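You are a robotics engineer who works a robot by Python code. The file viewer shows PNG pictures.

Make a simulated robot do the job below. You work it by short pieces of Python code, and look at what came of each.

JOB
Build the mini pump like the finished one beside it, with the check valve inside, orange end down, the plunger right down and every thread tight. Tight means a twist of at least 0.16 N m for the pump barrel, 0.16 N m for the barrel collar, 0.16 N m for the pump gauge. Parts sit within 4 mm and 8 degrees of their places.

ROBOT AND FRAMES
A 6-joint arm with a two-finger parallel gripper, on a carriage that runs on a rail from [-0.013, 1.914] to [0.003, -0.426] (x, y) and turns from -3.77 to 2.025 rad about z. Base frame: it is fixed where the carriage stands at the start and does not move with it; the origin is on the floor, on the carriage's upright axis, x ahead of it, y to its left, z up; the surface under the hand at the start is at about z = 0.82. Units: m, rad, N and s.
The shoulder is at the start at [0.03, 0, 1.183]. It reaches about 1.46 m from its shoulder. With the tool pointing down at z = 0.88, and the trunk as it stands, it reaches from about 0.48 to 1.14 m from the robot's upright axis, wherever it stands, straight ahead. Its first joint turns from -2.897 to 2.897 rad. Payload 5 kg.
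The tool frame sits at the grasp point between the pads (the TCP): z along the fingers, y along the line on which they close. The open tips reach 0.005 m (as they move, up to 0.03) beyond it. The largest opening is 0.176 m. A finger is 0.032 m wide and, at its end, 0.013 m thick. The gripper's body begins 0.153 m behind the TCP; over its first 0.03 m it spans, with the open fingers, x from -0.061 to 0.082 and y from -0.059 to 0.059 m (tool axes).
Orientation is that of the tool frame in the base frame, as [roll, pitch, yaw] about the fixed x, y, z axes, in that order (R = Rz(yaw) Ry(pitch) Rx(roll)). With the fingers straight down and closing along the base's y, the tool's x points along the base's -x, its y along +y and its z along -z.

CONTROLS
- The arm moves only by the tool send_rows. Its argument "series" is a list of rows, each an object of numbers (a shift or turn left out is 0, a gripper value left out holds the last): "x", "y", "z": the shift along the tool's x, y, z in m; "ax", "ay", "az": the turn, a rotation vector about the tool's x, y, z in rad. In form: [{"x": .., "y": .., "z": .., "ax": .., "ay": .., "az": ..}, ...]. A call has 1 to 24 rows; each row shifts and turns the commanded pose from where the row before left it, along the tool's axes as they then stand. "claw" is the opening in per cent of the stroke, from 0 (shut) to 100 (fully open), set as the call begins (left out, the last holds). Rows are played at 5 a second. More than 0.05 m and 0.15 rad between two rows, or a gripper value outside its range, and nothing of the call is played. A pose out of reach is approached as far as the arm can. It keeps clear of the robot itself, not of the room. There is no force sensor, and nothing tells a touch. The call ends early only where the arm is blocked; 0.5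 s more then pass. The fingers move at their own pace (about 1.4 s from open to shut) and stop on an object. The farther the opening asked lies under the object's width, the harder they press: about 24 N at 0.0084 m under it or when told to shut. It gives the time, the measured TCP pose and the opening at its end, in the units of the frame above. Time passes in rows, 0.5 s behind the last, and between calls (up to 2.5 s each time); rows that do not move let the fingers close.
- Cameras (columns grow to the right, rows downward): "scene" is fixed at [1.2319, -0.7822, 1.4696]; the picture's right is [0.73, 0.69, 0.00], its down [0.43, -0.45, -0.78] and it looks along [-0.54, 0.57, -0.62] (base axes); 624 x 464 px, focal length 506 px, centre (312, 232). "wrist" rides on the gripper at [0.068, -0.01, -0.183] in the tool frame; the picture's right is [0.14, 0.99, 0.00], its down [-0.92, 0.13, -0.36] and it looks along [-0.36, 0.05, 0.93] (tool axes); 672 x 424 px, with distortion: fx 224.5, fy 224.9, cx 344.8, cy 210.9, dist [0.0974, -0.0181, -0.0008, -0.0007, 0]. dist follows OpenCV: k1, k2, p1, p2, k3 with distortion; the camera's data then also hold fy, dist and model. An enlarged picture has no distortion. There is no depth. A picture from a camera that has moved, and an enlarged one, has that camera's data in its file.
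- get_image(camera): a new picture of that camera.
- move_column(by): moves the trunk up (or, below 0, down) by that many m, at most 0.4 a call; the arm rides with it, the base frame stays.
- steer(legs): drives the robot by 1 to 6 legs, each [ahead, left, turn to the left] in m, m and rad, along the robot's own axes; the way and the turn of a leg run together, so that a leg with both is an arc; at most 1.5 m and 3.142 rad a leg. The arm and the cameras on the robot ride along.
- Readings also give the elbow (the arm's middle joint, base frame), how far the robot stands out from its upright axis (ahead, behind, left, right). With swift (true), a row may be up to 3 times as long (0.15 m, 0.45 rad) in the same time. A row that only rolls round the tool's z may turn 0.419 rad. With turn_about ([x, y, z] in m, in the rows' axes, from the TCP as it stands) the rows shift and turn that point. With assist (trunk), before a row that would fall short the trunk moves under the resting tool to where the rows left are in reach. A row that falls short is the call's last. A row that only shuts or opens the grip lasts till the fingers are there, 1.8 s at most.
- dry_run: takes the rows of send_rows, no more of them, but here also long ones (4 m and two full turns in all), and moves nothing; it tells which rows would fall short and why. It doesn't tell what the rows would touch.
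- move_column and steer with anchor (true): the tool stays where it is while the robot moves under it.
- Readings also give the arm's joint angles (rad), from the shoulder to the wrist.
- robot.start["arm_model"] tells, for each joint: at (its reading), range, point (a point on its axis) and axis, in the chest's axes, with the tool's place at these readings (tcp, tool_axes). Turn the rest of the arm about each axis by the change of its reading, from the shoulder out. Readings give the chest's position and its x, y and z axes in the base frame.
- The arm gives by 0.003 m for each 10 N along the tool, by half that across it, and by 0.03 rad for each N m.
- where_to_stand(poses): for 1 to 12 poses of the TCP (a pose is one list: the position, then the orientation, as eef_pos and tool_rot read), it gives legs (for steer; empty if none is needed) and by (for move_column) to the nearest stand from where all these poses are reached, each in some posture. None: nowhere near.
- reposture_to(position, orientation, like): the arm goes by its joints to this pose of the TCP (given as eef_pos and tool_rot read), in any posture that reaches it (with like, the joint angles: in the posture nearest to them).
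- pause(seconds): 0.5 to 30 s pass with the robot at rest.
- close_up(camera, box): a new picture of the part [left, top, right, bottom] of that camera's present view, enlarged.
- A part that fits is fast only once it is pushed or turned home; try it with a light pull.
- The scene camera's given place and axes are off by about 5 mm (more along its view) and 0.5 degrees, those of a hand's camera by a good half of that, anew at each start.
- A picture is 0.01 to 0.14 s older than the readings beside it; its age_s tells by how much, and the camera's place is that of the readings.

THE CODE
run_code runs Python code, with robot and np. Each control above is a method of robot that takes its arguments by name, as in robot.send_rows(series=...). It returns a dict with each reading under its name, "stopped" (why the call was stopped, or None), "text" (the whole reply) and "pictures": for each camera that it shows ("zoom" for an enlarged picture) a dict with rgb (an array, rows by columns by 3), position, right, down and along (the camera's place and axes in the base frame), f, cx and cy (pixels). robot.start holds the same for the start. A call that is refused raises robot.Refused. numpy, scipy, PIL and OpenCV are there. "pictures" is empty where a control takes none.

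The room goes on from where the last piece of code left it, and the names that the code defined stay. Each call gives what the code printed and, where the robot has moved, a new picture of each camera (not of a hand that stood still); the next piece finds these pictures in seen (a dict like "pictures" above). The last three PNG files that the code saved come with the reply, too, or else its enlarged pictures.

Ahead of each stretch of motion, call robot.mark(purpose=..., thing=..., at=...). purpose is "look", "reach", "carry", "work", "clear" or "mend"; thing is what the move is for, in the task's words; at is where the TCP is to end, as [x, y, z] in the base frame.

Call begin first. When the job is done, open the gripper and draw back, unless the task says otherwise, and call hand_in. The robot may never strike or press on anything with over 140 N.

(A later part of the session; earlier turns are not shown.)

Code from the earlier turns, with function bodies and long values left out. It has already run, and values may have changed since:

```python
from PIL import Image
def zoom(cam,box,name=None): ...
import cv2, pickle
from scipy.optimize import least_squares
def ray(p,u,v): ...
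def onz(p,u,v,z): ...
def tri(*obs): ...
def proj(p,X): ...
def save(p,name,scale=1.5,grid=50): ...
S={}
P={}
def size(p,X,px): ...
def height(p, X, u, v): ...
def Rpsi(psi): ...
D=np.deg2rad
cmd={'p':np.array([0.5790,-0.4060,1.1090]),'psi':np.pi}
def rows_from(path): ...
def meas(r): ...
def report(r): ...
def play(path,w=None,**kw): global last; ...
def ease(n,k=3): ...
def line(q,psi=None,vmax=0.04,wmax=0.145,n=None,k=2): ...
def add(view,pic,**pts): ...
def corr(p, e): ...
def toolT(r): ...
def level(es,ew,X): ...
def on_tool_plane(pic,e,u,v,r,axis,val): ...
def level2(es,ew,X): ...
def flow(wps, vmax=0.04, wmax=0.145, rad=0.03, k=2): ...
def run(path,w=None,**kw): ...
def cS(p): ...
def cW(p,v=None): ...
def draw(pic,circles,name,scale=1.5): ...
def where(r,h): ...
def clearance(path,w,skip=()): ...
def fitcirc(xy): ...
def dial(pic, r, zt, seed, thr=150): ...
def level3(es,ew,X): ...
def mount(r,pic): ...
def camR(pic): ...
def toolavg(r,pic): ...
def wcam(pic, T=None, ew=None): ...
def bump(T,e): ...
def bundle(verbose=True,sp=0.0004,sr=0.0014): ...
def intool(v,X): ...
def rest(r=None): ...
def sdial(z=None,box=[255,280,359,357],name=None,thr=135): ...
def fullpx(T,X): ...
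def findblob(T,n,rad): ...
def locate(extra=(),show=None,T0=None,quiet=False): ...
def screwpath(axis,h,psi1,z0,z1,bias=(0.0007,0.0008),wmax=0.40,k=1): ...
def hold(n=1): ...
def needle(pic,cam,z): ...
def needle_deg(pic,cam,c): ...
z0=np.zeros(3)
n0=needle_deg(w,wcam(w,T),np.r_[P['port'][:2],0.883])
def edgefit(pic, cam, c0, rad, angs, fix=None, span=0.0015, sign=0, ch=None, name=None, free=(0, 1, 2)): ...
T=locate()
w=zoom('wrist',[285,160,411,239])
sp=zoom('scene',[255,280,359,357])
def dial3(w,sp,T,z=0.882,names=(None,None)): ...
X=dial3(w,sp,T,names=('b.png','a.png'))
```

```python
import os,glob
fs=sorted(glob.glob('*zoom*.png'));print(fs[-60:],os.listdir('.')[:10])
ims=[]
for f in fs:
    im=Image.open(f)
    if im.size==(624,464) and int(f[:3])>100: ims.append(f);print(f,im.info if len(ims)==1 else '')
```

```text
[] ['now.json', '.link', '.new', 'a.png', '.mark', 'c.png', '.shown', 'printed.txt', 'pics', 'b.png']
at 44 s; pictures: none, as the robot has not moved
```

```python
fs=sorted(glob.glob('pics/*zoom*.png'))
sel=[f for f in fs if Image.open(f).size==(624,464)][-7:]
print(sel)
for f in sel:
    pic=dict(sp);pic['rgb']=np.array(Image.open(f).convert('RGB'))
    best=[]
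    for z in (0.8825,0.8865,0.893):
        best.append(edgefit(pic,cS(pic),np.r_[P['port'][:2],z],0.01855,np.arange(-20,110,4),sign=-1,free=(0,1)))
        x=best[-1][0];best[-1]=(np.round(proj(cS(pic),x[:3]),1),best[-1][1])
    print(f,best)
```

```text
['pics/081_zoom.png', 'pics/089_zoom.png', 'pics/094_zoom.png', 'pics/105_zoom.png', 'pics/135_zoom.png', 'pics/153_zoom.png', 'pics/164_zoom.png']
pics/081_zoom.png [(array([314.6, 239. ]), 0.53), (array([313.7, 230.2]), 0.57), (array([309.6, 210. ]), 0.38)]
pics/089_zoom.png [(array([315.7, 237. ]), 0.66), (array([313.2, 224.5]), 0.37), (array([314. , 210.8]), 0.06)]
pics/094_zoom.png [(array([317.5, 233.1]), 0.27), (array([313.5, 223.3]), 0.04), (array([314.9, 212.6]), 0.64)]
pics/105_zoom.png [(array([317.7, 233. ]), 0.44), (array([313.5, 223.3]), 0.04), (array([315.4, 213.2]), 0.63)]
pics/135_zoom.png [(array([316.1, 235.9]), 0.04), (array([319.8, 231.6]), 0.36), (array([310.1, 210.1]), 0.28)]
pics/153_zoom.png [(array([316.1, 237.3]), 0.04), (array([315.3, 236.8]), 0.08), (array([315.6, 206.5]), 0.43)]
pics/164_zoom.png [(array([316.1, 237.4]), 0.04), (array([315.3, 236.9]), 0.08), (array([318. , 206.7]), 0.47)]
at 44 s; pictures: none, as the robot has not moved
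```

```python
GA=np.r_[0.8636,-0.4015,0]
def gstate(z=0.882):
    T=locate(quiet=True);w=zoom('wrist',[285,160,411,239],'b.png');sp=zoom('scene',[255,280,359,357])
    x,e=edgefit(sp,cS(sp),np.r_[P['port'][:2],z],0.01855,np.arange(-20,110,4),sign=-1,free=(0,1),name='a.png')
    u=proj(cS(sp),x[:3]);n=needle_deg(w,wcam(w,T),np.r_[P['port'][:2],z])
    print('tcp',T[0],'dial px',np.round(u,1),e,'z %.4f'%height(cS(sp),P['port'],*u),'needle %.1f'%n)
    return n
r=play(hold(),w=0.032)
r=play(screwpath(P['port'],z0,D(-6),0.8905,0.8893,k=2),swift=True)
n=gstate();print('expected without slip',(-67.6-320+180)%360-180)
```

```text
t 44.5 pos [ 0.8643 -0.4015  0.8932] err mm [ 0.  -0.8  1.7] psi 314.22 lag 0.0039 tilt [-0.0047 -0.0032] w 0.0415 j7 -2.789 stop None
t 48.8 pos [ 0.8625 -0.4013  0.892 ] err mm [-1.8 -0.6  2.7] psi -5.84 lag 0.0027 tilt [-0.0063 -0.003 ] w 0.0415 j7 2.801 stop None
tcp [ 0.8639 -0.4015  0.8919] dial px [316.1 240. ] 0.04 z 0.8815 needle -27.1
expected without slip -27.600000000000023
at 49 s; pictures: scene, wrist, b.png, a.png
```

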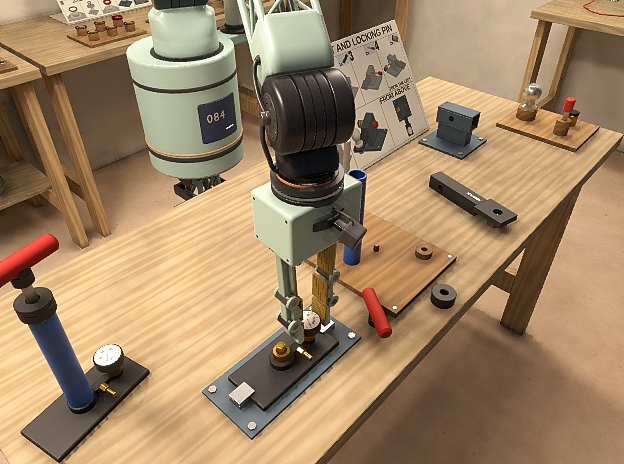

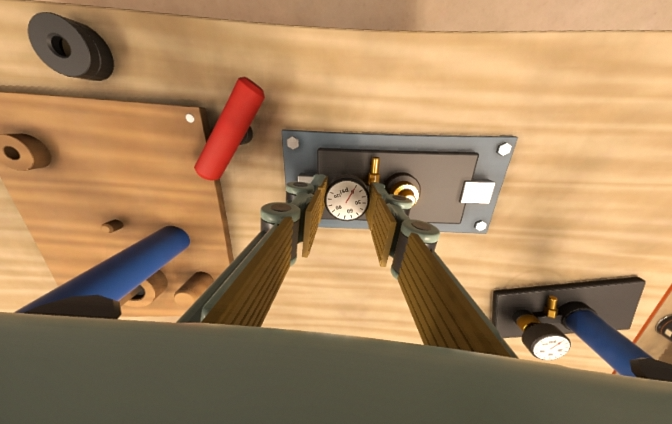

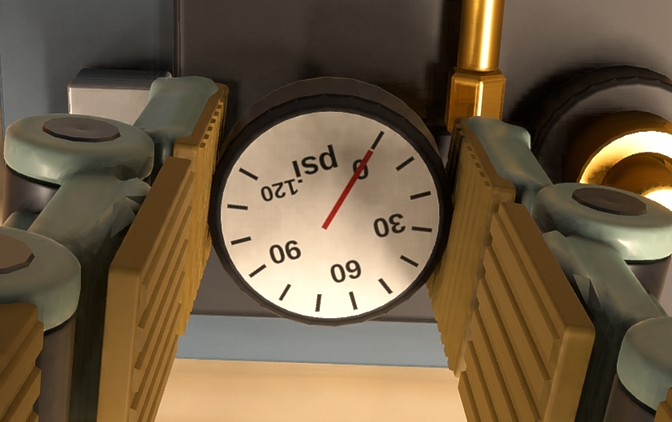

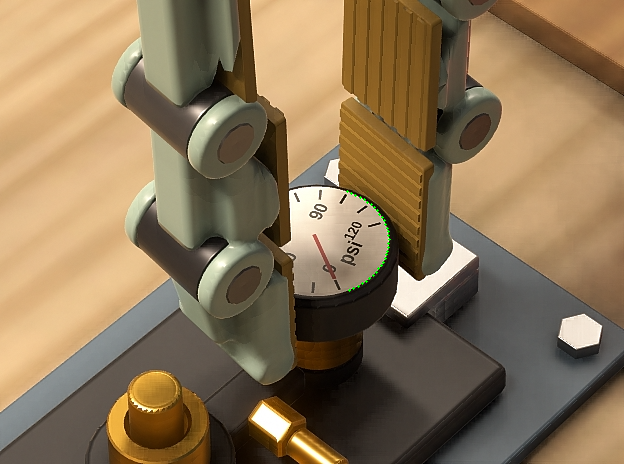

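```python
r=play(hold()+screwpath(P['port'],z0,D(316),0.8905,0.8905),w=0.055,swift=True)
r=play(hold(),w=0.032)
r=play(screwpath(P['port'],z0,D(-8),0.8900,0.8890,k=2),swift=True)
n1=gstate();print('expected without slip',(n-324+180)%360-180);n=n1
```

```text
t 53.5 pos [ 0.8637 -0.4007  0.8927] err mm [-0.6  0.   2.2] psi 316.34 lag 0.0059 tilt [0.0003 0.0047] w 0.0553 j7 -2.833 stop None
t 54.3 pos [ 0.8622 -0.4023  0.8916] err mm [-2.1 -1.6  1.1] psi 315.77 lag -0.0041 tilt [0.0004 0.0004] w 0.0415 j7 -2.819 stop None
t 58.7 pos [ 0.8643 -0.4006  0.8893] err mm [0.  0.1 0.3] psi -7.05 lag 0.0166 tilt [ 0.0006 -0.0037] w 0.0415 j7 2.822 stop None
tcp [ 0.8643 -0.4013  0.8892] dial px [315.9 241.3] 0.05 z 0.8810 needle 123.1
expected without slip 8.890450398546704
at 59 s; pictures: scene, wrist, b.png, a.png
```

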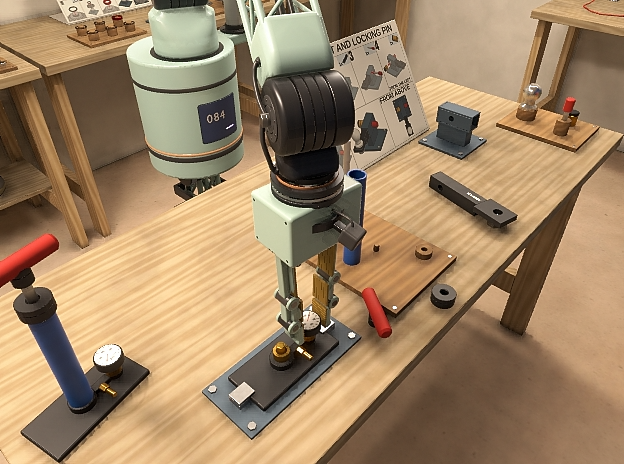

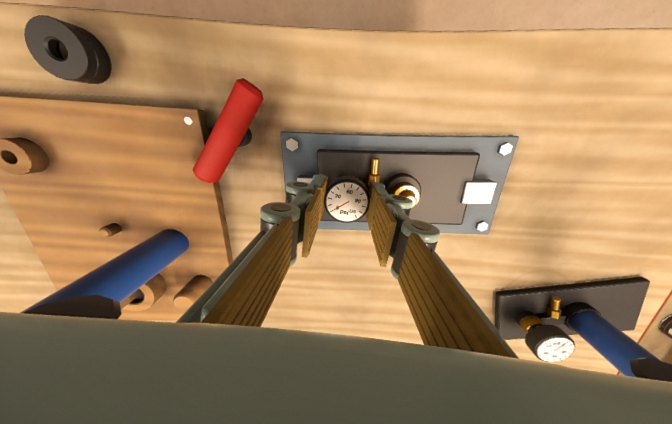

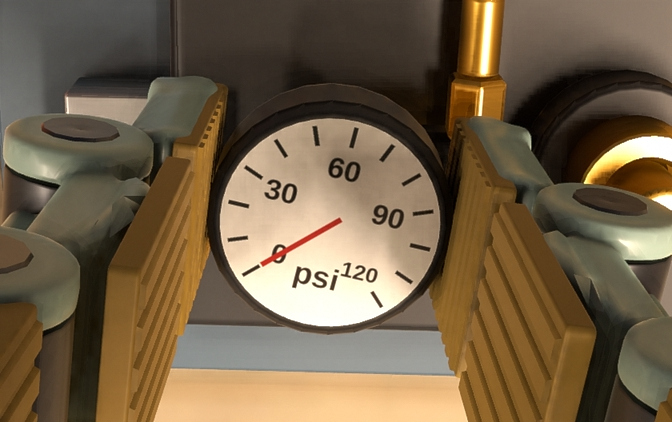

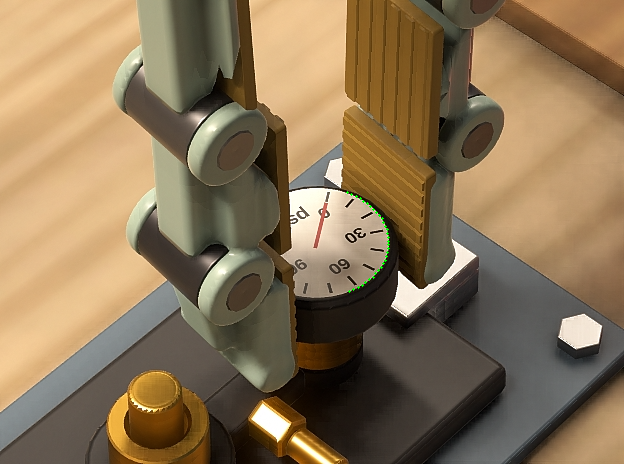

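```python
OBST={'barrel':(P['barrel'].copy(),0.0165),'rod':(P['rod'].copy(),0.006)}
b=P['barrel'];c=cmd['p'].copy()
robot.mark(purpose='clear',thing='pump gauge',at=[float(c[0]),float(c[1]),0.94])
r=play(hold(),w=0.054)
path=flow([([c[0],c[1],0.95],D(10)),([0.815,-0.28,1.075],D(115)),([b[0]+0.0008,b[1],1.062],D(143))],rad=0.04)
print(len(path),clearance(path,0.054))
robot.mark(purpose='reach',thing='pump barrel',at=[float(b[0]),float(b[1]),1.014])
r=run(path)
T=locate();w=zoom('wrist',[285,140,411,219]);sp=zoom('scene',[305,125,409,202],'a.png')
x,e=edgefit(w,wcam(w,T),P['barrel'],0.0162,np.arange(0,360,6),free=(0,1,3),name='b.png',span=0.0015);print(x,e,P['barrel'],'in tool',T[1].T@(x[:3]-T[0]))
```

```text
t 59.2 pos [ 0.863  -0.4008  0.8893] err mm [-1.3 -0.1  0.3] psi -7.96 lag 0.0006 tilt [ 0.0011 -0.0068] w 0.054 j7 2.84 stop None
21 {'barrel': 10, 'rod': 44}
t 64.0 pos [ 0.7908 -0.2042  1.064 ] err mm [-0.3  0.2  2. ] psi 143.01 lag 0.0002 tilt [-0.0008 -0.0027] w 0.054 j7 0.384 stop None
located [ 0.7915 -0.2047  1.0634] tilt [ 0.0004 -0.0012] shift [ 0.8 -0.2 -0.7  0.7 -0.7  0.6] n 4 res [ 0.8  0.1  0.  -0.  -0.2 -0.1 -0.4  0.4]
[ 0.7902 -0.2047  1.0219  0.0164] 0.03 [ 0.7903 -0.2044  1.0219] in tool [ 0.0011 -0.0007  0.0415]
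at 64 s; pictures: scene, wrist, a.png, b.png
```

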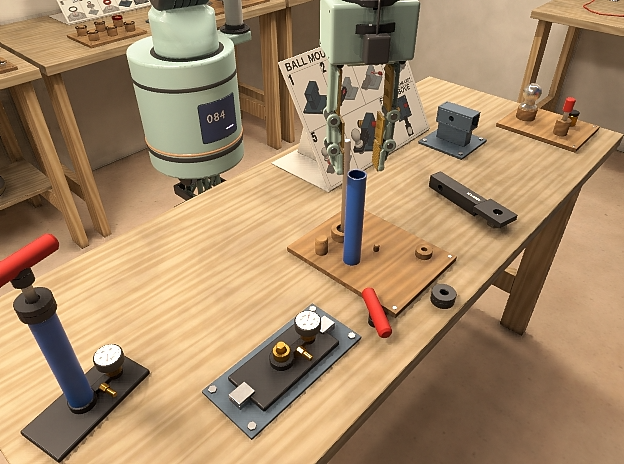

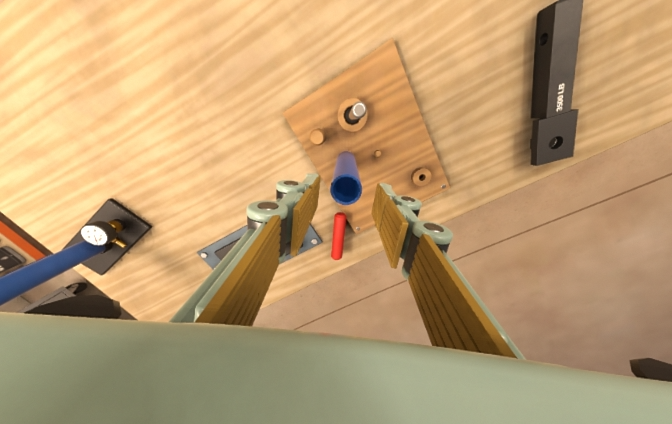

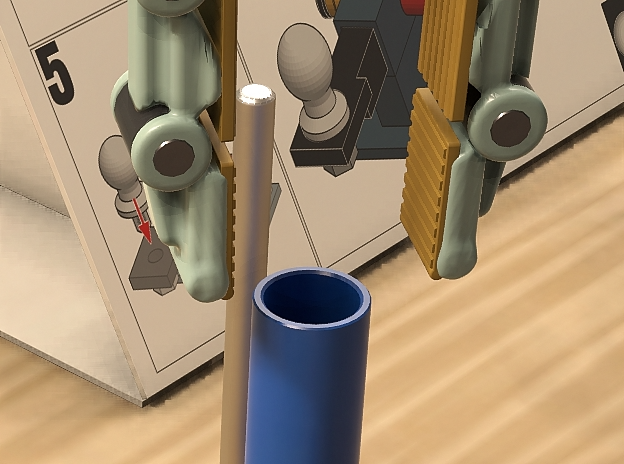

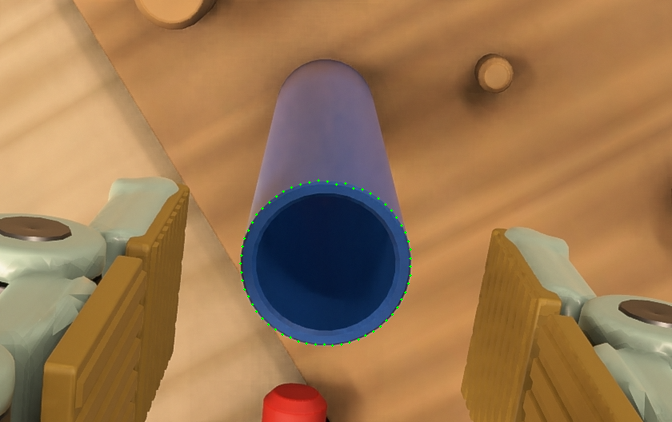

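```python
wr=zoom('wrist',[300,85,412,156],'c.png');Trod=T
r=play(line([0.7902,-0.2045,1.0125],vmax=0.02))
T=locate();w=zoom('wrist',[285,160,411,239])
x,e=edgefit(w,wcam(w,T),P['barrel'],0.0164,np.arange(0,360,6),free=(0,1,3),name='b.png',span=0.002);t=T[1].T@(x[:3]-T[0]);print(x,e,'in tool',t)
if abs(t[0])<0.0011 and abs(t[1])<0.0013:
    r=play(hold(),w=0.022)
    T=locate();w=zoom('wrist',[285,160,411,239])
    x,e=edgefit(w,wcam(w,T),P['barrel'],0.0164,np.arange(0,360,6),free=(0,1,3),name='a.png',span=0.002);t=T[1].T@(x[:3]-T[0]);print(x,e,'in tool',t)
```

```text
t 65.3 pos [ 0.7915 -0.2048  1.0136] err mm [ 1.3 -0.3  1.1] psi 143.01 lag 0.0002 tilt [-0.0012  0.0001] w 0.054 j7 0.384 stop None
located [ 0.7901 -0.2048  1.0131] tilt [-0.0019  0.0013] shift [-0.6  0.2 -0.7  1.1  0.8 -0.6] n 4 res [ 0.2 -0.  -0.1 -0.7 -0.1 -0.2  0.1  0.3]
[ 0.7903 -0.2048  1.0219  0.0164] 0.02 in tool [-0.0002  0.     -0.0087]
t 66.0 pos [ 0.7914 -0.2048  1.0138] err mm [ 1.2 -0.3  1.3] psi 143.01 lag 0.0002 tilt [ 0.0004 -0.0011] w 0.0329 j7 0.384 stop None
located [ 0.79   -0.2046  1.0137] tilt [-0.0007  0.0005] shift [-0.6  0.4 -0.2  1.   0.6 -0.8] n 3 res [-0.1 -0.3 -0.1 -0.3  0.2  0.1]
[ 0.7907 -0.2051  1.0219  0.0162] 0.1 in tool [-0.0008  0.     -0.0082]
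at 66 s; pictures: scene, wrist, c.png, b.png, a.png
```

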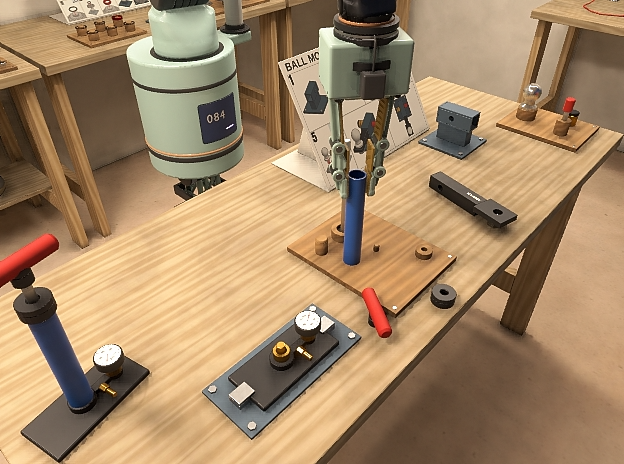

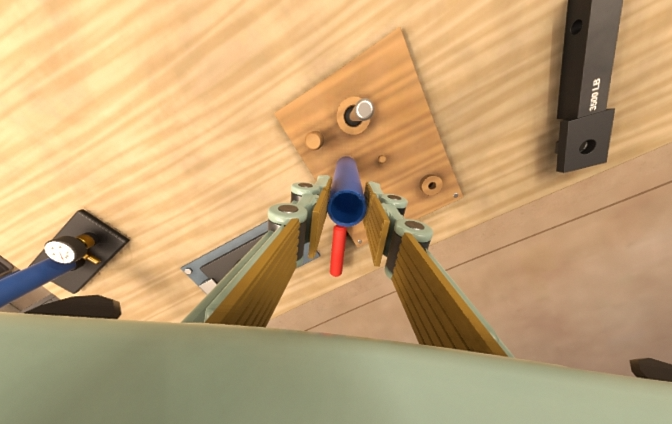

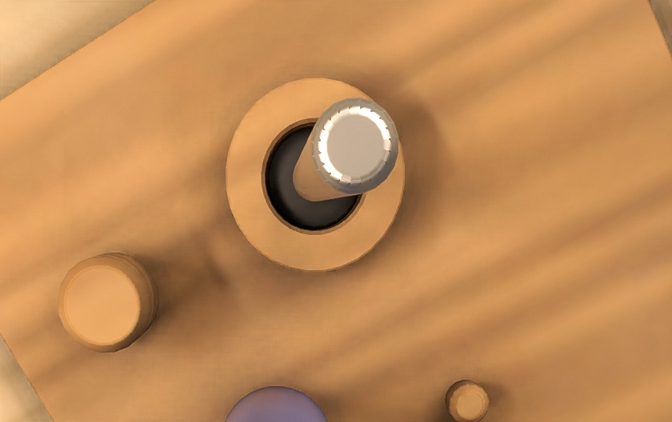

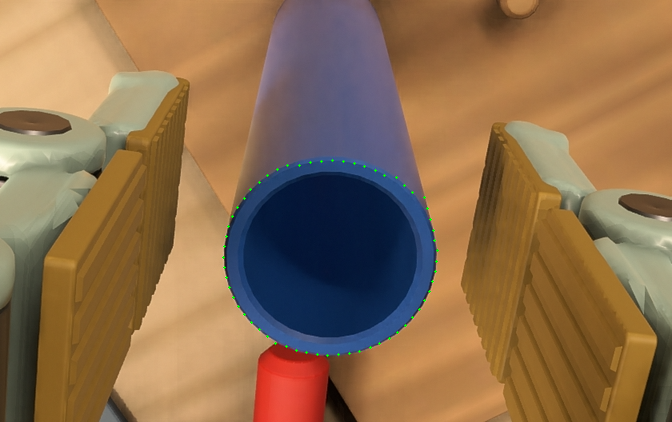

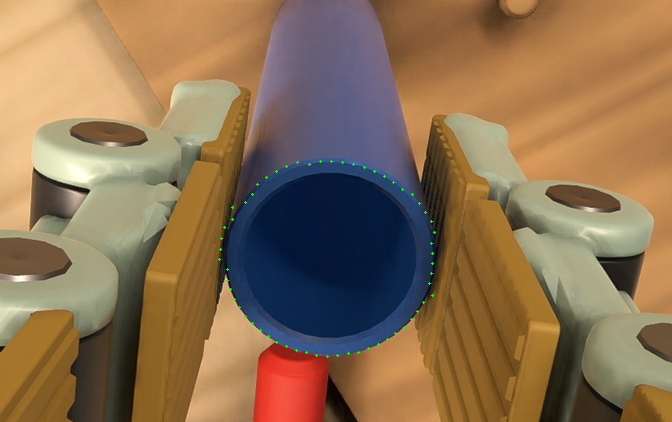

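```python
q=P['spigot'];c=cmd['p'].copy()
robot.mark(purpose='carry',thing='pump barrel',at=[float(q[0]),float(q[1]),1.036])
path=flow([([c[0],c[1],1.095],D(158)),([q[0]+0.0005,q[1]+0.0005,1.095],D(302)),([q[0]+0.0005,q[1]+0.0005,1.060],D(312))],vmax=0.03,rad=0.02,wmax=0.148)
print(len(path))
r=run(path)
T=locate();w=zoom('wrist',[290,135,402,235],'b.png');sp=zoom('scene',[232,298,336,375],'a.png');sp2=zoom('scene',[222,210,326,287],'c.png')
```

```text
23
t 71.1 pos [ 0.8635 -0.4594  1.0617] err mm [-1.2 -0.4  1.7] psi 311.87 lag -0.0022 tilt [ 0.0039 -0.0005] w 0.0329 j7 -2.805 stop None
located [ 0.8652 -0.4596  1.0603] tilt [ 0.0053 -0.0033] shift [ 1.3 -0.3 -0.9 -1.7 -1.   1.3] n 5 res [-0.4 -0.2 -0.4 -0.4  0.2  0.1 -0.  -0.   0.5 -0.3]
at 71 s; pictures: scene, wrist, b.png, a.png, c.png
```

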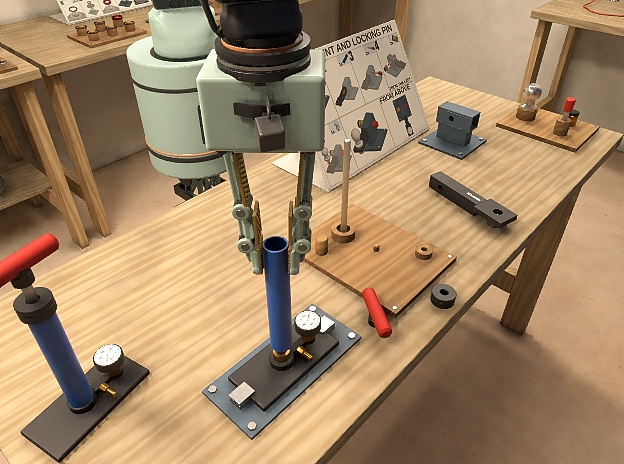

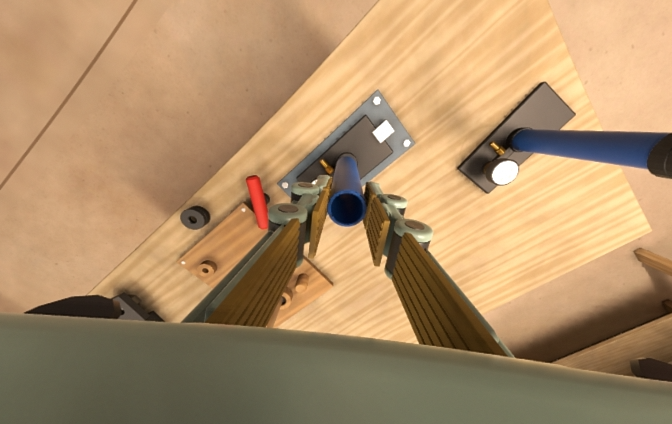

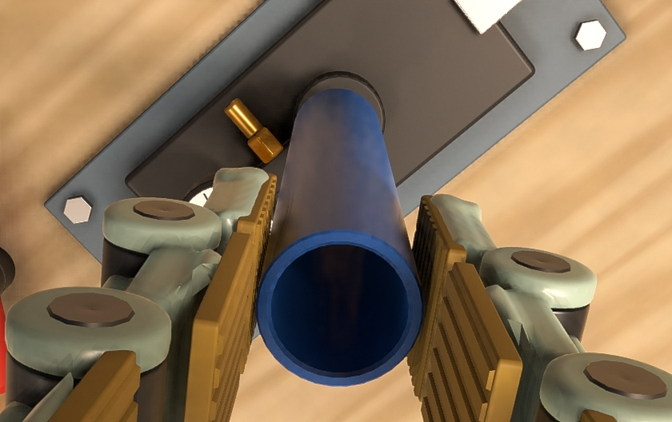

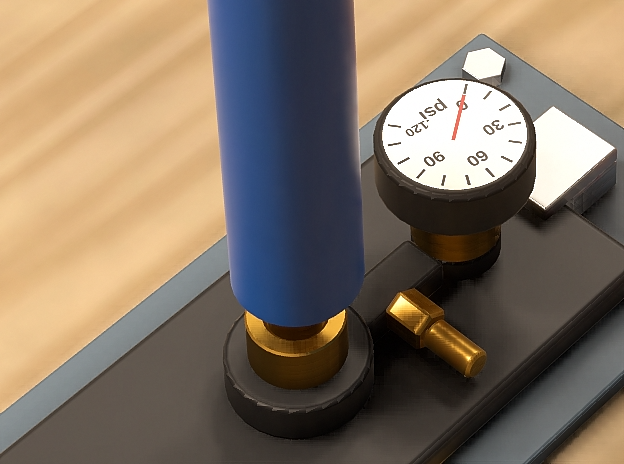

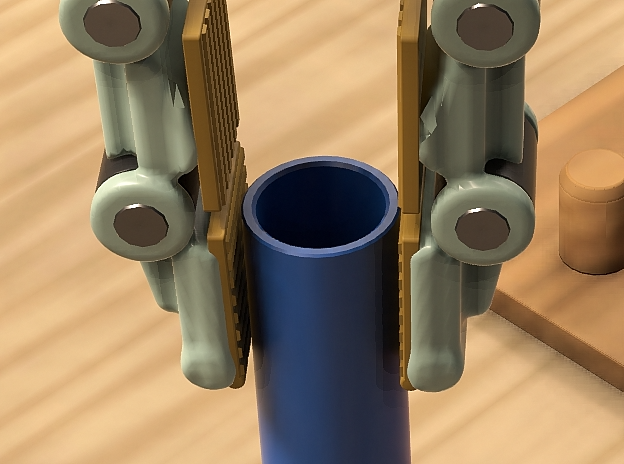

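```python
hb_top=np.array([-0.0004,0,-0.0085]);hb_bot=np.array([-0.0004,0,0.1815])
top=T[0]+T[1]@hb_top;bot=T[0]+T[1]@hb_bot;print('predicted top',top,'bottom',bot,'spigot',P['spigot'])
xs,e=edgefit(sp,cS(sp),bot,0.0164,np.arange(-115,35,4),free=(0,1),name='a.png',span=0.003);print('scene bottom',xs,e)
xw,e=edgefit(w,wcam(w,T),bot,0.0164,np.arange(-115,20,4),free=(0,1),name='b.png',span=0.003,sign=-1,ch=(-1,0,1));print('wrist bottom',xw,e)
print(tri((cS(sp),*proj(cS(sp),xs[:3])),(wcam(w,T),*proj(wcam(w,T),xw[:3]))))
xs,e=edgefit(sp2,cS(sp2),top,0.0164,np.arange(0,360,6),free=(0,1),name='c.png',span=0.0012);print('scene top',xs,e)
xw,e=edgefit(w,wcam(w,T),top,0.0164,np.arange(0,360,6),free=(0,1),span=0.0012);print('wrist top',xw,e)
print(tri((cS(sp2),*proj(cS(sp2),xs[:3])),(wcam(w,T),*proj(wcam(w,T),xw[:3]))))
wref=zoom('wrist',[600,110,672,200]);Tref=T
```

```text
predicted top [ 0.8649 -0.4593  1.0688] bottom [ 0.8659 -0.46    0.8788] spigot [ 0.8642 -0.4595  0.8626]
scene bottom [ 0.8651 -0.4593  0.8788  0.0164] 0.06
wrist bottom [ 0.8655 -0.4596  0.8788  0.0164] 0.06
(array([ 0.8656, -0.4597,  0.8796]), array([0., 0.]))
scene top [ 0.8651 -0.4596  1.0688  0.0164] 0.14
wrist top [ 0.865  -0.4594  1.0688  0.0164] 0.11
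(array([ 0.8649, -0.4593,  1.0686]), array([0.0001, 0.0001]))
at 71 s; pictures: a.png, b.png, c.png
```

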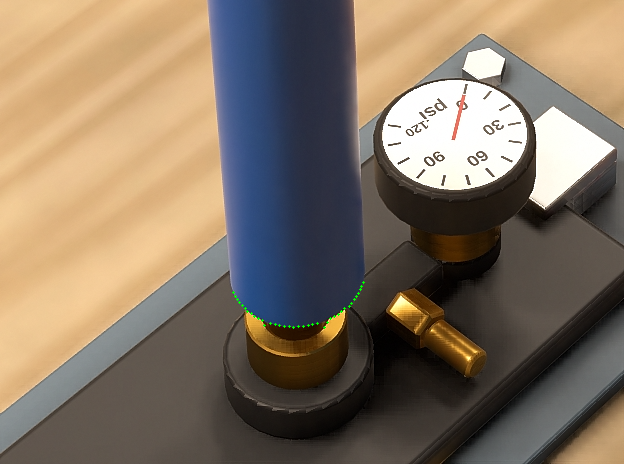

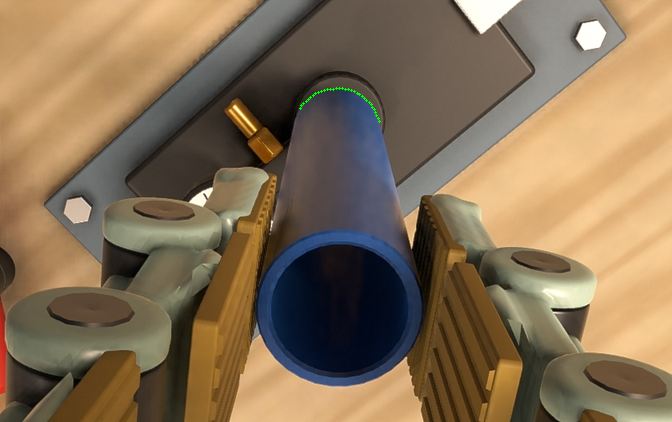

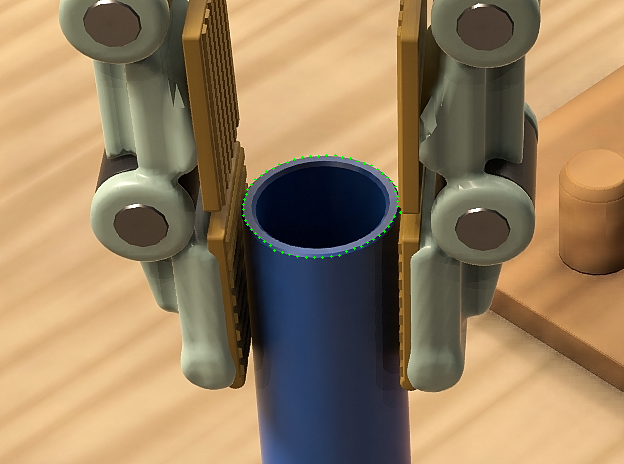

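```python
def bstate(names=('a.png',None)):
    T=locate(quiet=True);sp=zoom('scene',[232,298,336,375]);sp2=zoom('scene',[222,222,326,299])
    top=T[0]+T[1]@hb_top;bot=T[0]+T[1]@hb_bot
    xs,e=edgefit(sp,cS(sp),bot,0.0164,np.arange(-115,35,4),free=(0,1),name=names[0],span=0.0022,sign=-1,ch=(-1,0,1))
    xt,e2=edgefit(sp2,cS(sp2),top,0.0164,np.arange(0,360,6),free=(0,1),name=names[1],span=0.0012)
    print('tcp',T[0],'tilt',T[1][:2,2],'cmd',cmd['p'],'bottom pred',bot,'scene',xs[:2],e,'on axis z %.4f'%height(cS(sp),P['spigot'],*proj(cS(sp),xs[:3])),'top',xt[:3],e2)
    return T,(xs[:3]+bot)/2
r=play(line(cmd['p']+[-0.001,0,-0.014],n=3))
T,bot=bstate()
e=(P['spigot']-bot)[:2];print('err',e)
if np.linalg.norm(e)<0.0018:
    c=cmd['p']+np.r_[e*0.8,0]
    r=play([(c+[0,0,-0.002],cmd['psi']),(c+[0,0,-0.005],cmd['psi']),(c+[0,0,-0.009],cmd['psi']),(c+[0,0,-0.012],cmd['psi'])])
    T,bot=bstate(('b.png',None))
```

```text
t 72.2 pos [ 0.8621 -0.4587  1.0472] err mm [-1.6  0.3  1.2] psi 311.81 lag -0.0032 tilt [ 0.0039 -0.0005] w 0.0329 j7 -2.805 stop None
tcp [ 0.8641 -0.4594  1.0469] tilt [ 0.0057 -0.0022] cmd [ 0.8637 -0.459   1.046 ] bottom pred [ 0.8648 -0.4595  0.8654] scene [ 0.8639 -0.4587] 0.04 on axis z 0.8664 top [ 0.8637 -0.4589  1.0554] 0.26
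err [-0.0002 -0.0004]
t 73.2 pos [ 0.8627 -0.4602  1.0354] err mm [-0.8 -0.9  1.4] psi 311.81 lag -0.0032 tilt [ 0.0039 -0.0005] w 0.0329 j7 -2.806 stop None
tcp [ 0.8646 -0.46    1.0349] tilt [ 0.0047 -0.0017] cmd [ 0.8635 -0.4593  1.034 ] bottom pred [ 0.8652 -0.46    0.8534] scene [ 0.8635 -0.4592] 0.04 on axis z 0.8543 top [ 0.8638 -0.4587  1.0434] 0.16
at 73 s; pictures: scene, wrist, a.png, b.png
```

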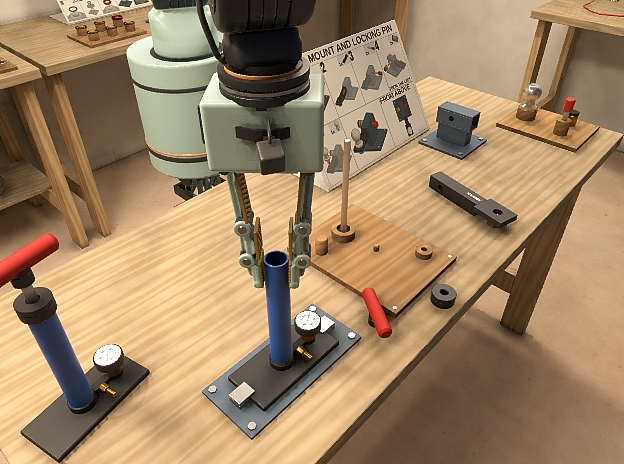

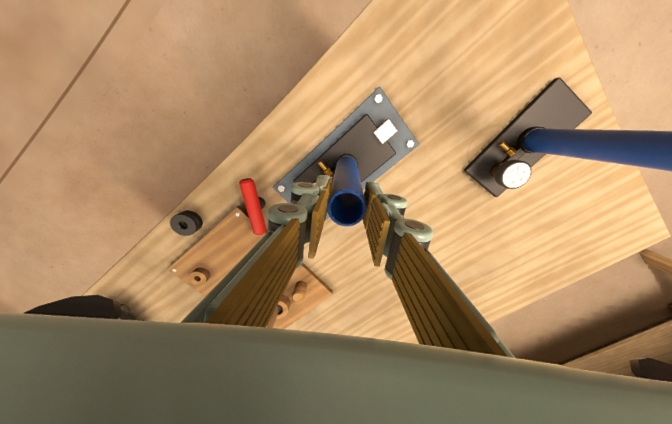

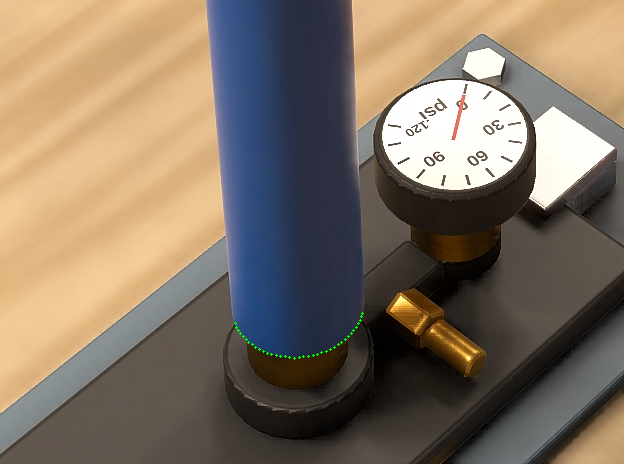

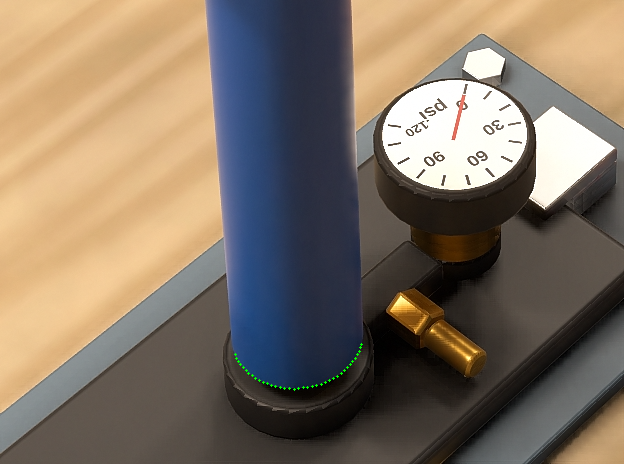

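```python
robot.mark(purpose='work',thing='pump barrel',at=[0.864,-0.4595,1.030])
c=cmd['p'].copy();BI=(0.0,0.0003)
path=[(np.r_[c[:2],1.0305],cmd['psi'])]+screwpath(P['spigot'],hb_top,D(-11),1.030,1.029,bias=BI,k=2)
r=play(path,swift=True)
T,bot=bstate(('a.png','b.png'))
```

```text
t 77.7 pos [ 0.8641 -0.4587  1.0333] err mm [-0.5  0.6  4.3] psi -10.94 lag 0.0010 tilt [-0.0054  0.0037] w 0.0329 j7 2.827 stop None
tcp [ 0.8648 -0.4598  1.0333] tilt [-0.0046  0.0028] cmd [ 0.8646 -0.4593  1.029 ] bottom pred [ 0.8636 -0.4593  0.8518] scene [ 0.8638 -0.4595] 0.04 on axis z 0.8521 top [ 0.8636 -0.4599  1.0418] 0.24
at 78 s; pictures: scene, wrist, a.png, b.png
```

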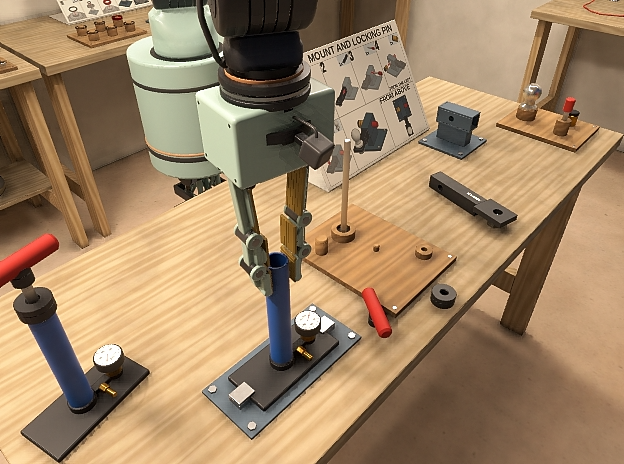

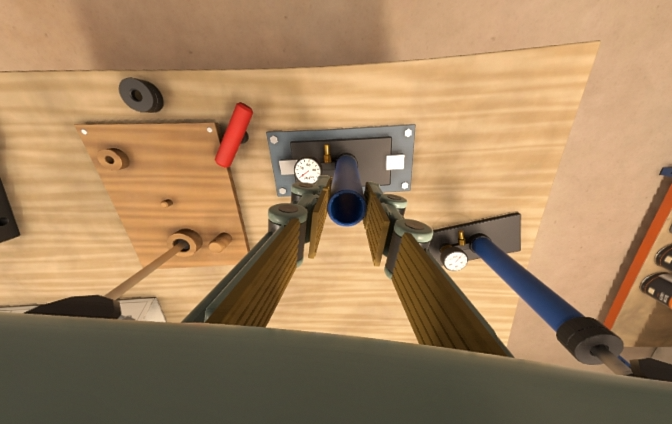

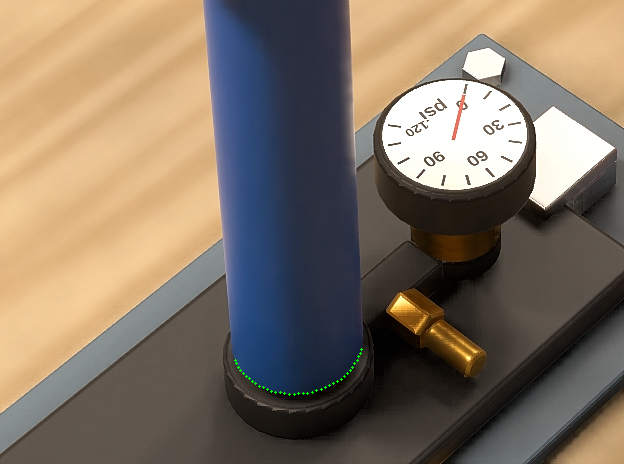

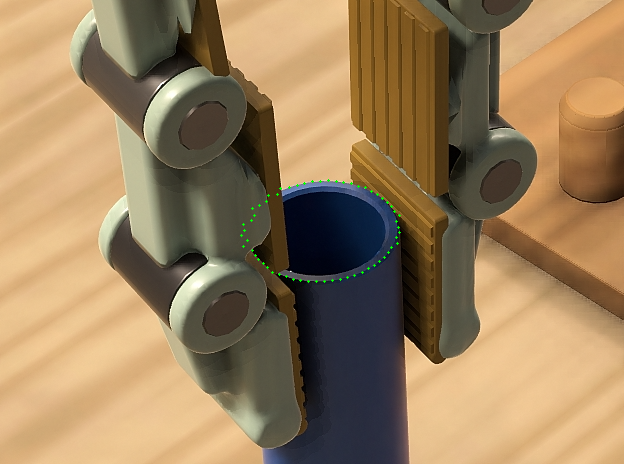

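```python
def stroke(axis,zg,zend,wopen,wgrip,psi0=312,psi1=-11,bias=(0.0,0.0003),press=0.0005):
    play(hold()+screwpath(axis,z0,D(psi0),zg,zg,bias=bias),w=wopen,swift=True)
    play(hold(),w=wgrip)
    return play(screwpath(axis,z0,D(psi1),zg-press,zend,bias=bias,k=2),swift=True)
r=stroke(P['spigot'],1.032,1.030,0.046,0.022)
T,bot=bstate(('a.png',None))
```

```text
t 82.3 pos [ 0.865  -0.4595  1.0326] err mm [ 0.8 -0.3  0.6] psi 312.56 lag 0.0098 tilt [-0.0032  0.0011] w 0.0464 j7 -2.815 stop None
t 83.0 pos [ 0.8645 -0.46    1.0325] err mm [ 0.3 -0.8  0.5] psi 311.99 lag -0.0002 tilt [-0.006   0.0013] w 0.0327 j7 -2.805 stop None
t 87.3 pos [ 0.8635 -0.4597  1.031 ] err mm [-0.7 -0.5  1. ] psi -11.34 lag -0.0060 tilt [-0.0034  0.0033] w 0.0327 j7 2.836 stop None
tcp [ 0.8643 -0.4599  1.0308] tilt [-0.003   0.0018] cmd [ 0.8642 -0.4592  1.03  ] bottom pred [ 0.8634 -0.4595  0.8493] scene [ 0.8632 -0.459 ] 0.03 on axis z 0.8507 top [ 0.8627 -0.4593  1.0393] 0.34
at 87 s; pictures: scene, wrist, a.png
```

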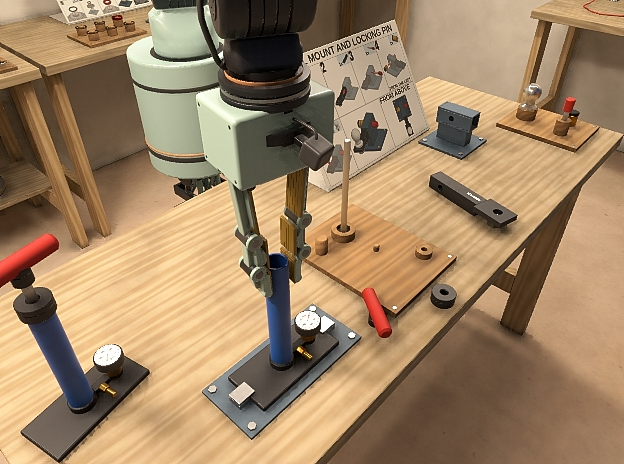

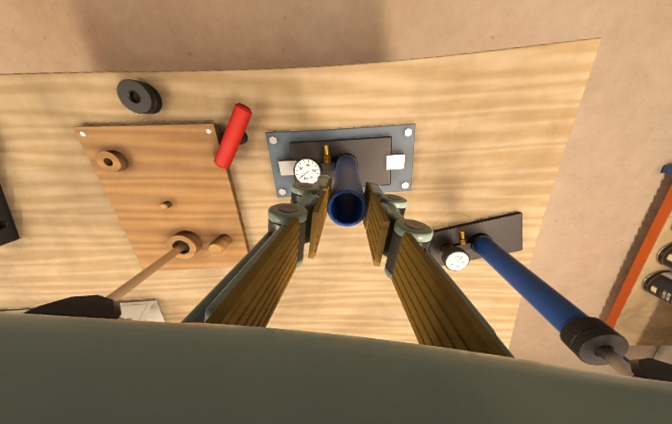

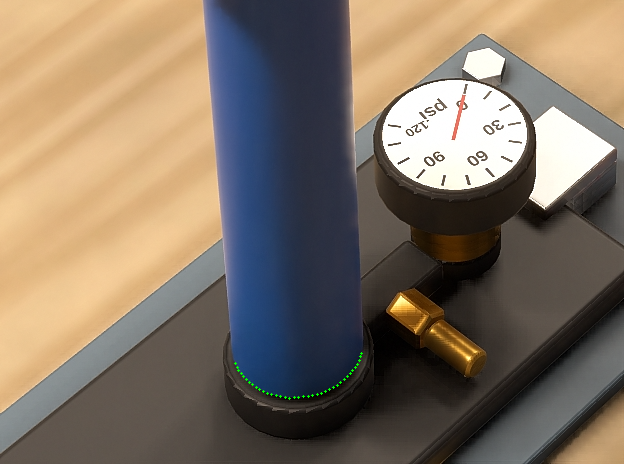

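```python
r=stroke(P['spigot'],1.030,1.0282,0.046,0.022)
T,bot=bstate(('a.png',None))
```

```text
t 91.9 pos [ 0.8638 -0.4593  1.0305] err mm [-0.4 -0.1  0.5] psi 311.99 lag -0.0002 tilt [-0.0024  0.0018] w 0.0466 j7 -2.81 stop None
t 92.7 pos [ 0.8633 -0.4596  1.0305] err mm [-0.9 -0.4  0.5] psi 311.93 lag -0.0012 tilt [-0.0038  0.0033] w 0.0329 j7 -2.808 stop None
t 97.0 pos [ 0.8629 -0.461   1.0296] err mm [-1.3 -1.8  1.4] psi -11.23 lag -0.0040 tilt [-0.0058  0.0017] w 0.0329 j7 2.834 stop None
tcp [ 0.8646 -0.4598  1.0291] tilt [-0.0055  0.0019] cmd [ 0.8642 -0.4592  1.0282] bottom pred [ 0.8632 -0.4594  0.8476] scene [ 0.8629 -0.4588] 0.04 on axis z 0.8494 top [ 0.8644 -0.4589  1.0376] 0.41
at 97 s; pictures: scene, wrist, a.png
```

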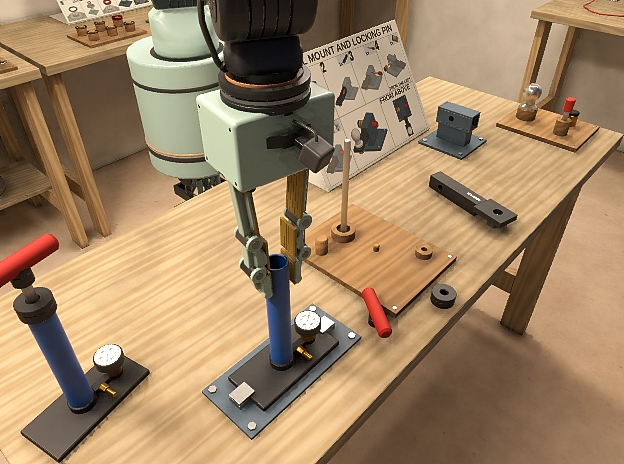

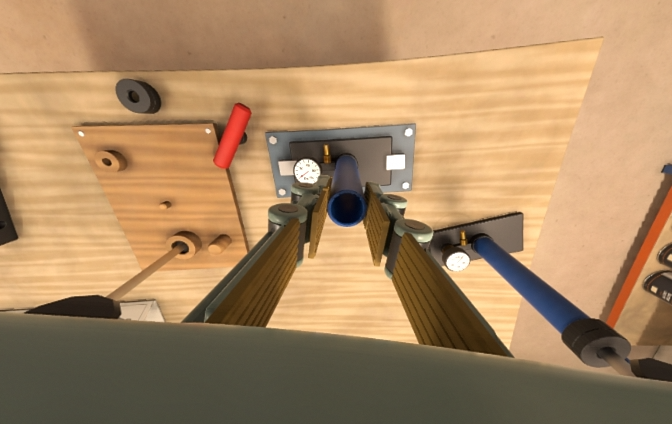

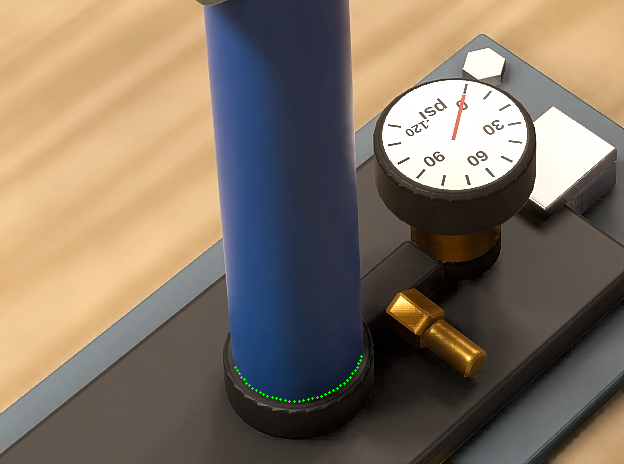

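```python
r=stroke(P['spigot'],1.0285,1.0275,0.046,0.022,psi0=250,psi1=85)
T,bot=bstate(('a.png',None))
print('true lag',np.arctan2(T[1][1,0],T[1][0,0])-cmd['psi'])
```

```text
t 101.0 pos [ 0.8645 -0.4581  1.0291] err mm [0.3 1.1 0.6] psi 250.22 lag 0.0039 tilt [0.0005 0.0062] w 0.0466 j7 -1.733 stop None
t 101.8 pos [ 0.8643 -0.458   1.0289] err mm [0.1 1.2 0.4] psi 250.05 lag 0.0009 tilt [-0.0017  0.0059] w 0.0328 j7 -1.731 stop None
t 104.4 pos [ 0.8635 -0.4596  1.0272] err mm [-0.7 -0.4 -0.3] psi 84.86 lag -0.0025 tilt [0.0017 0.0009] w 0.0328 j7 1.155 stop None
tcp [ 0.8636 -0.46    1.0276] tilt [ 0.0003 -0.0002] cmd [ 0.8642 -0.4592  1.0275] bottom pred [ 0.8637 -0.4605  0.8461] scene [ 0.8623 -0.4582] 0.05 on axis z 0.8489 top [ 0.8645 -0.4606  1.0361] 0.34
true lag -0.0012712997360528888
at 104 s; pictures: scene, wrist, a.png
```

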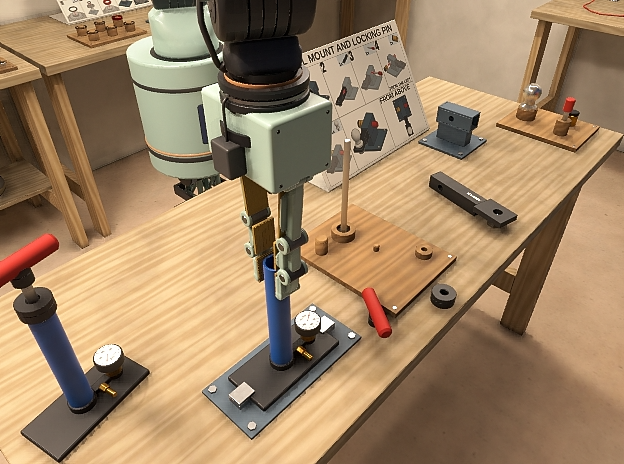

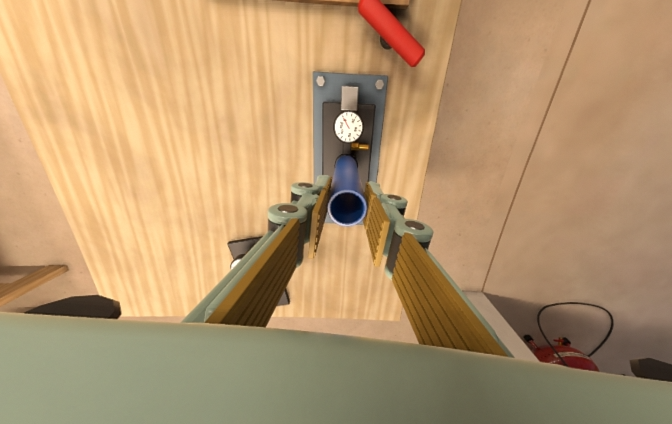

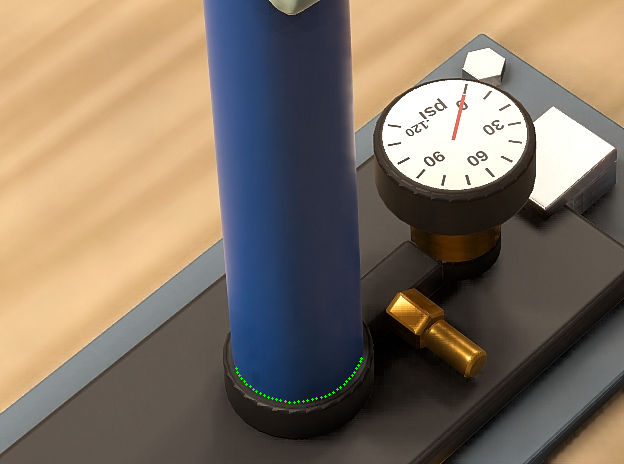

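```python
def bz(sp=None,name=None):
    sp=zoom('scene',[232,298,336,375]) if sp is None else sp
    x,e=edgefit(sp,cS(sp),np.r_[0.8640,-0.4595,0.849],0.0164,np.arange(-95,15,1.5),free=(2,),span=0.0012,sign=-1,ch=(-1,0,1),name=name)
    return round(x[2]*1000,3),e
fs=sorted(glob.glob('pics/*zoom*.png'));sel=[f for f in fs if Image.open(f).size==(624,464)][-8::2]
sp=zoom('scene',[232,298,336,375])
for f in sel:
    pic=dict(sp);pic['rgb']=np.array(Image.open(f).convert('RGB'));print(f,bz(pic))
print('now',bz(sp),bz())
wa=zoom('wrist',[312,180,382,235],'b.png')
r=play(screwpath(P['spigot'],z0,D(-5),1.0275,1.027,bias=(0,0.0003),k=2),swift=True)
T=locate();print('true lag',np.arctan2(T[1][1,0],T[1][0,0])-cmd['psi'])
print('after',bz(name='a.png'),bz())
wb=zoom('wrist',[312,180,382,235],'c.png')
```

```text
pics/263_zoom.png (np.float64(851.817), 0.04)
pics/276_zoom.png (np.float64(850.653), 0.08)
pics/289_zoom.png (np.float64(849.307), 0.11)
pics/300_zoom.png (np.float64(848.874), 0.1)
now (np.float64(848.856), 0.1) (np.float64(848.869), 0.1)
t 106.1 pos [ 0.8639 -0.4593  1.0271] err mm [-0.3 -0.1  0.1] psi -4.70 lag 0.0053 tilt [ 0.0008 -0.0027] w 0.0328 j7 2.723 stop None
located [ 0.8646 -0.4596  1.028 ] tilt [ 0.0002 -0.0025] shift [ 0.3 -0.3  0.6  0.8 -0.5 -0.1] n 6 res [-0.  -0.2  0.3 -0.2  0.5  0.2  0.1  0.5 -0.3 -0.2 -0.2 -0.2]
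true lag 0.004567217118046252
after (np.float64(848.856), 0.09) (np.float64(848.873), 0.1)
at 106 s; pictures: scene, wrist, b.png, a.png, c.png
```

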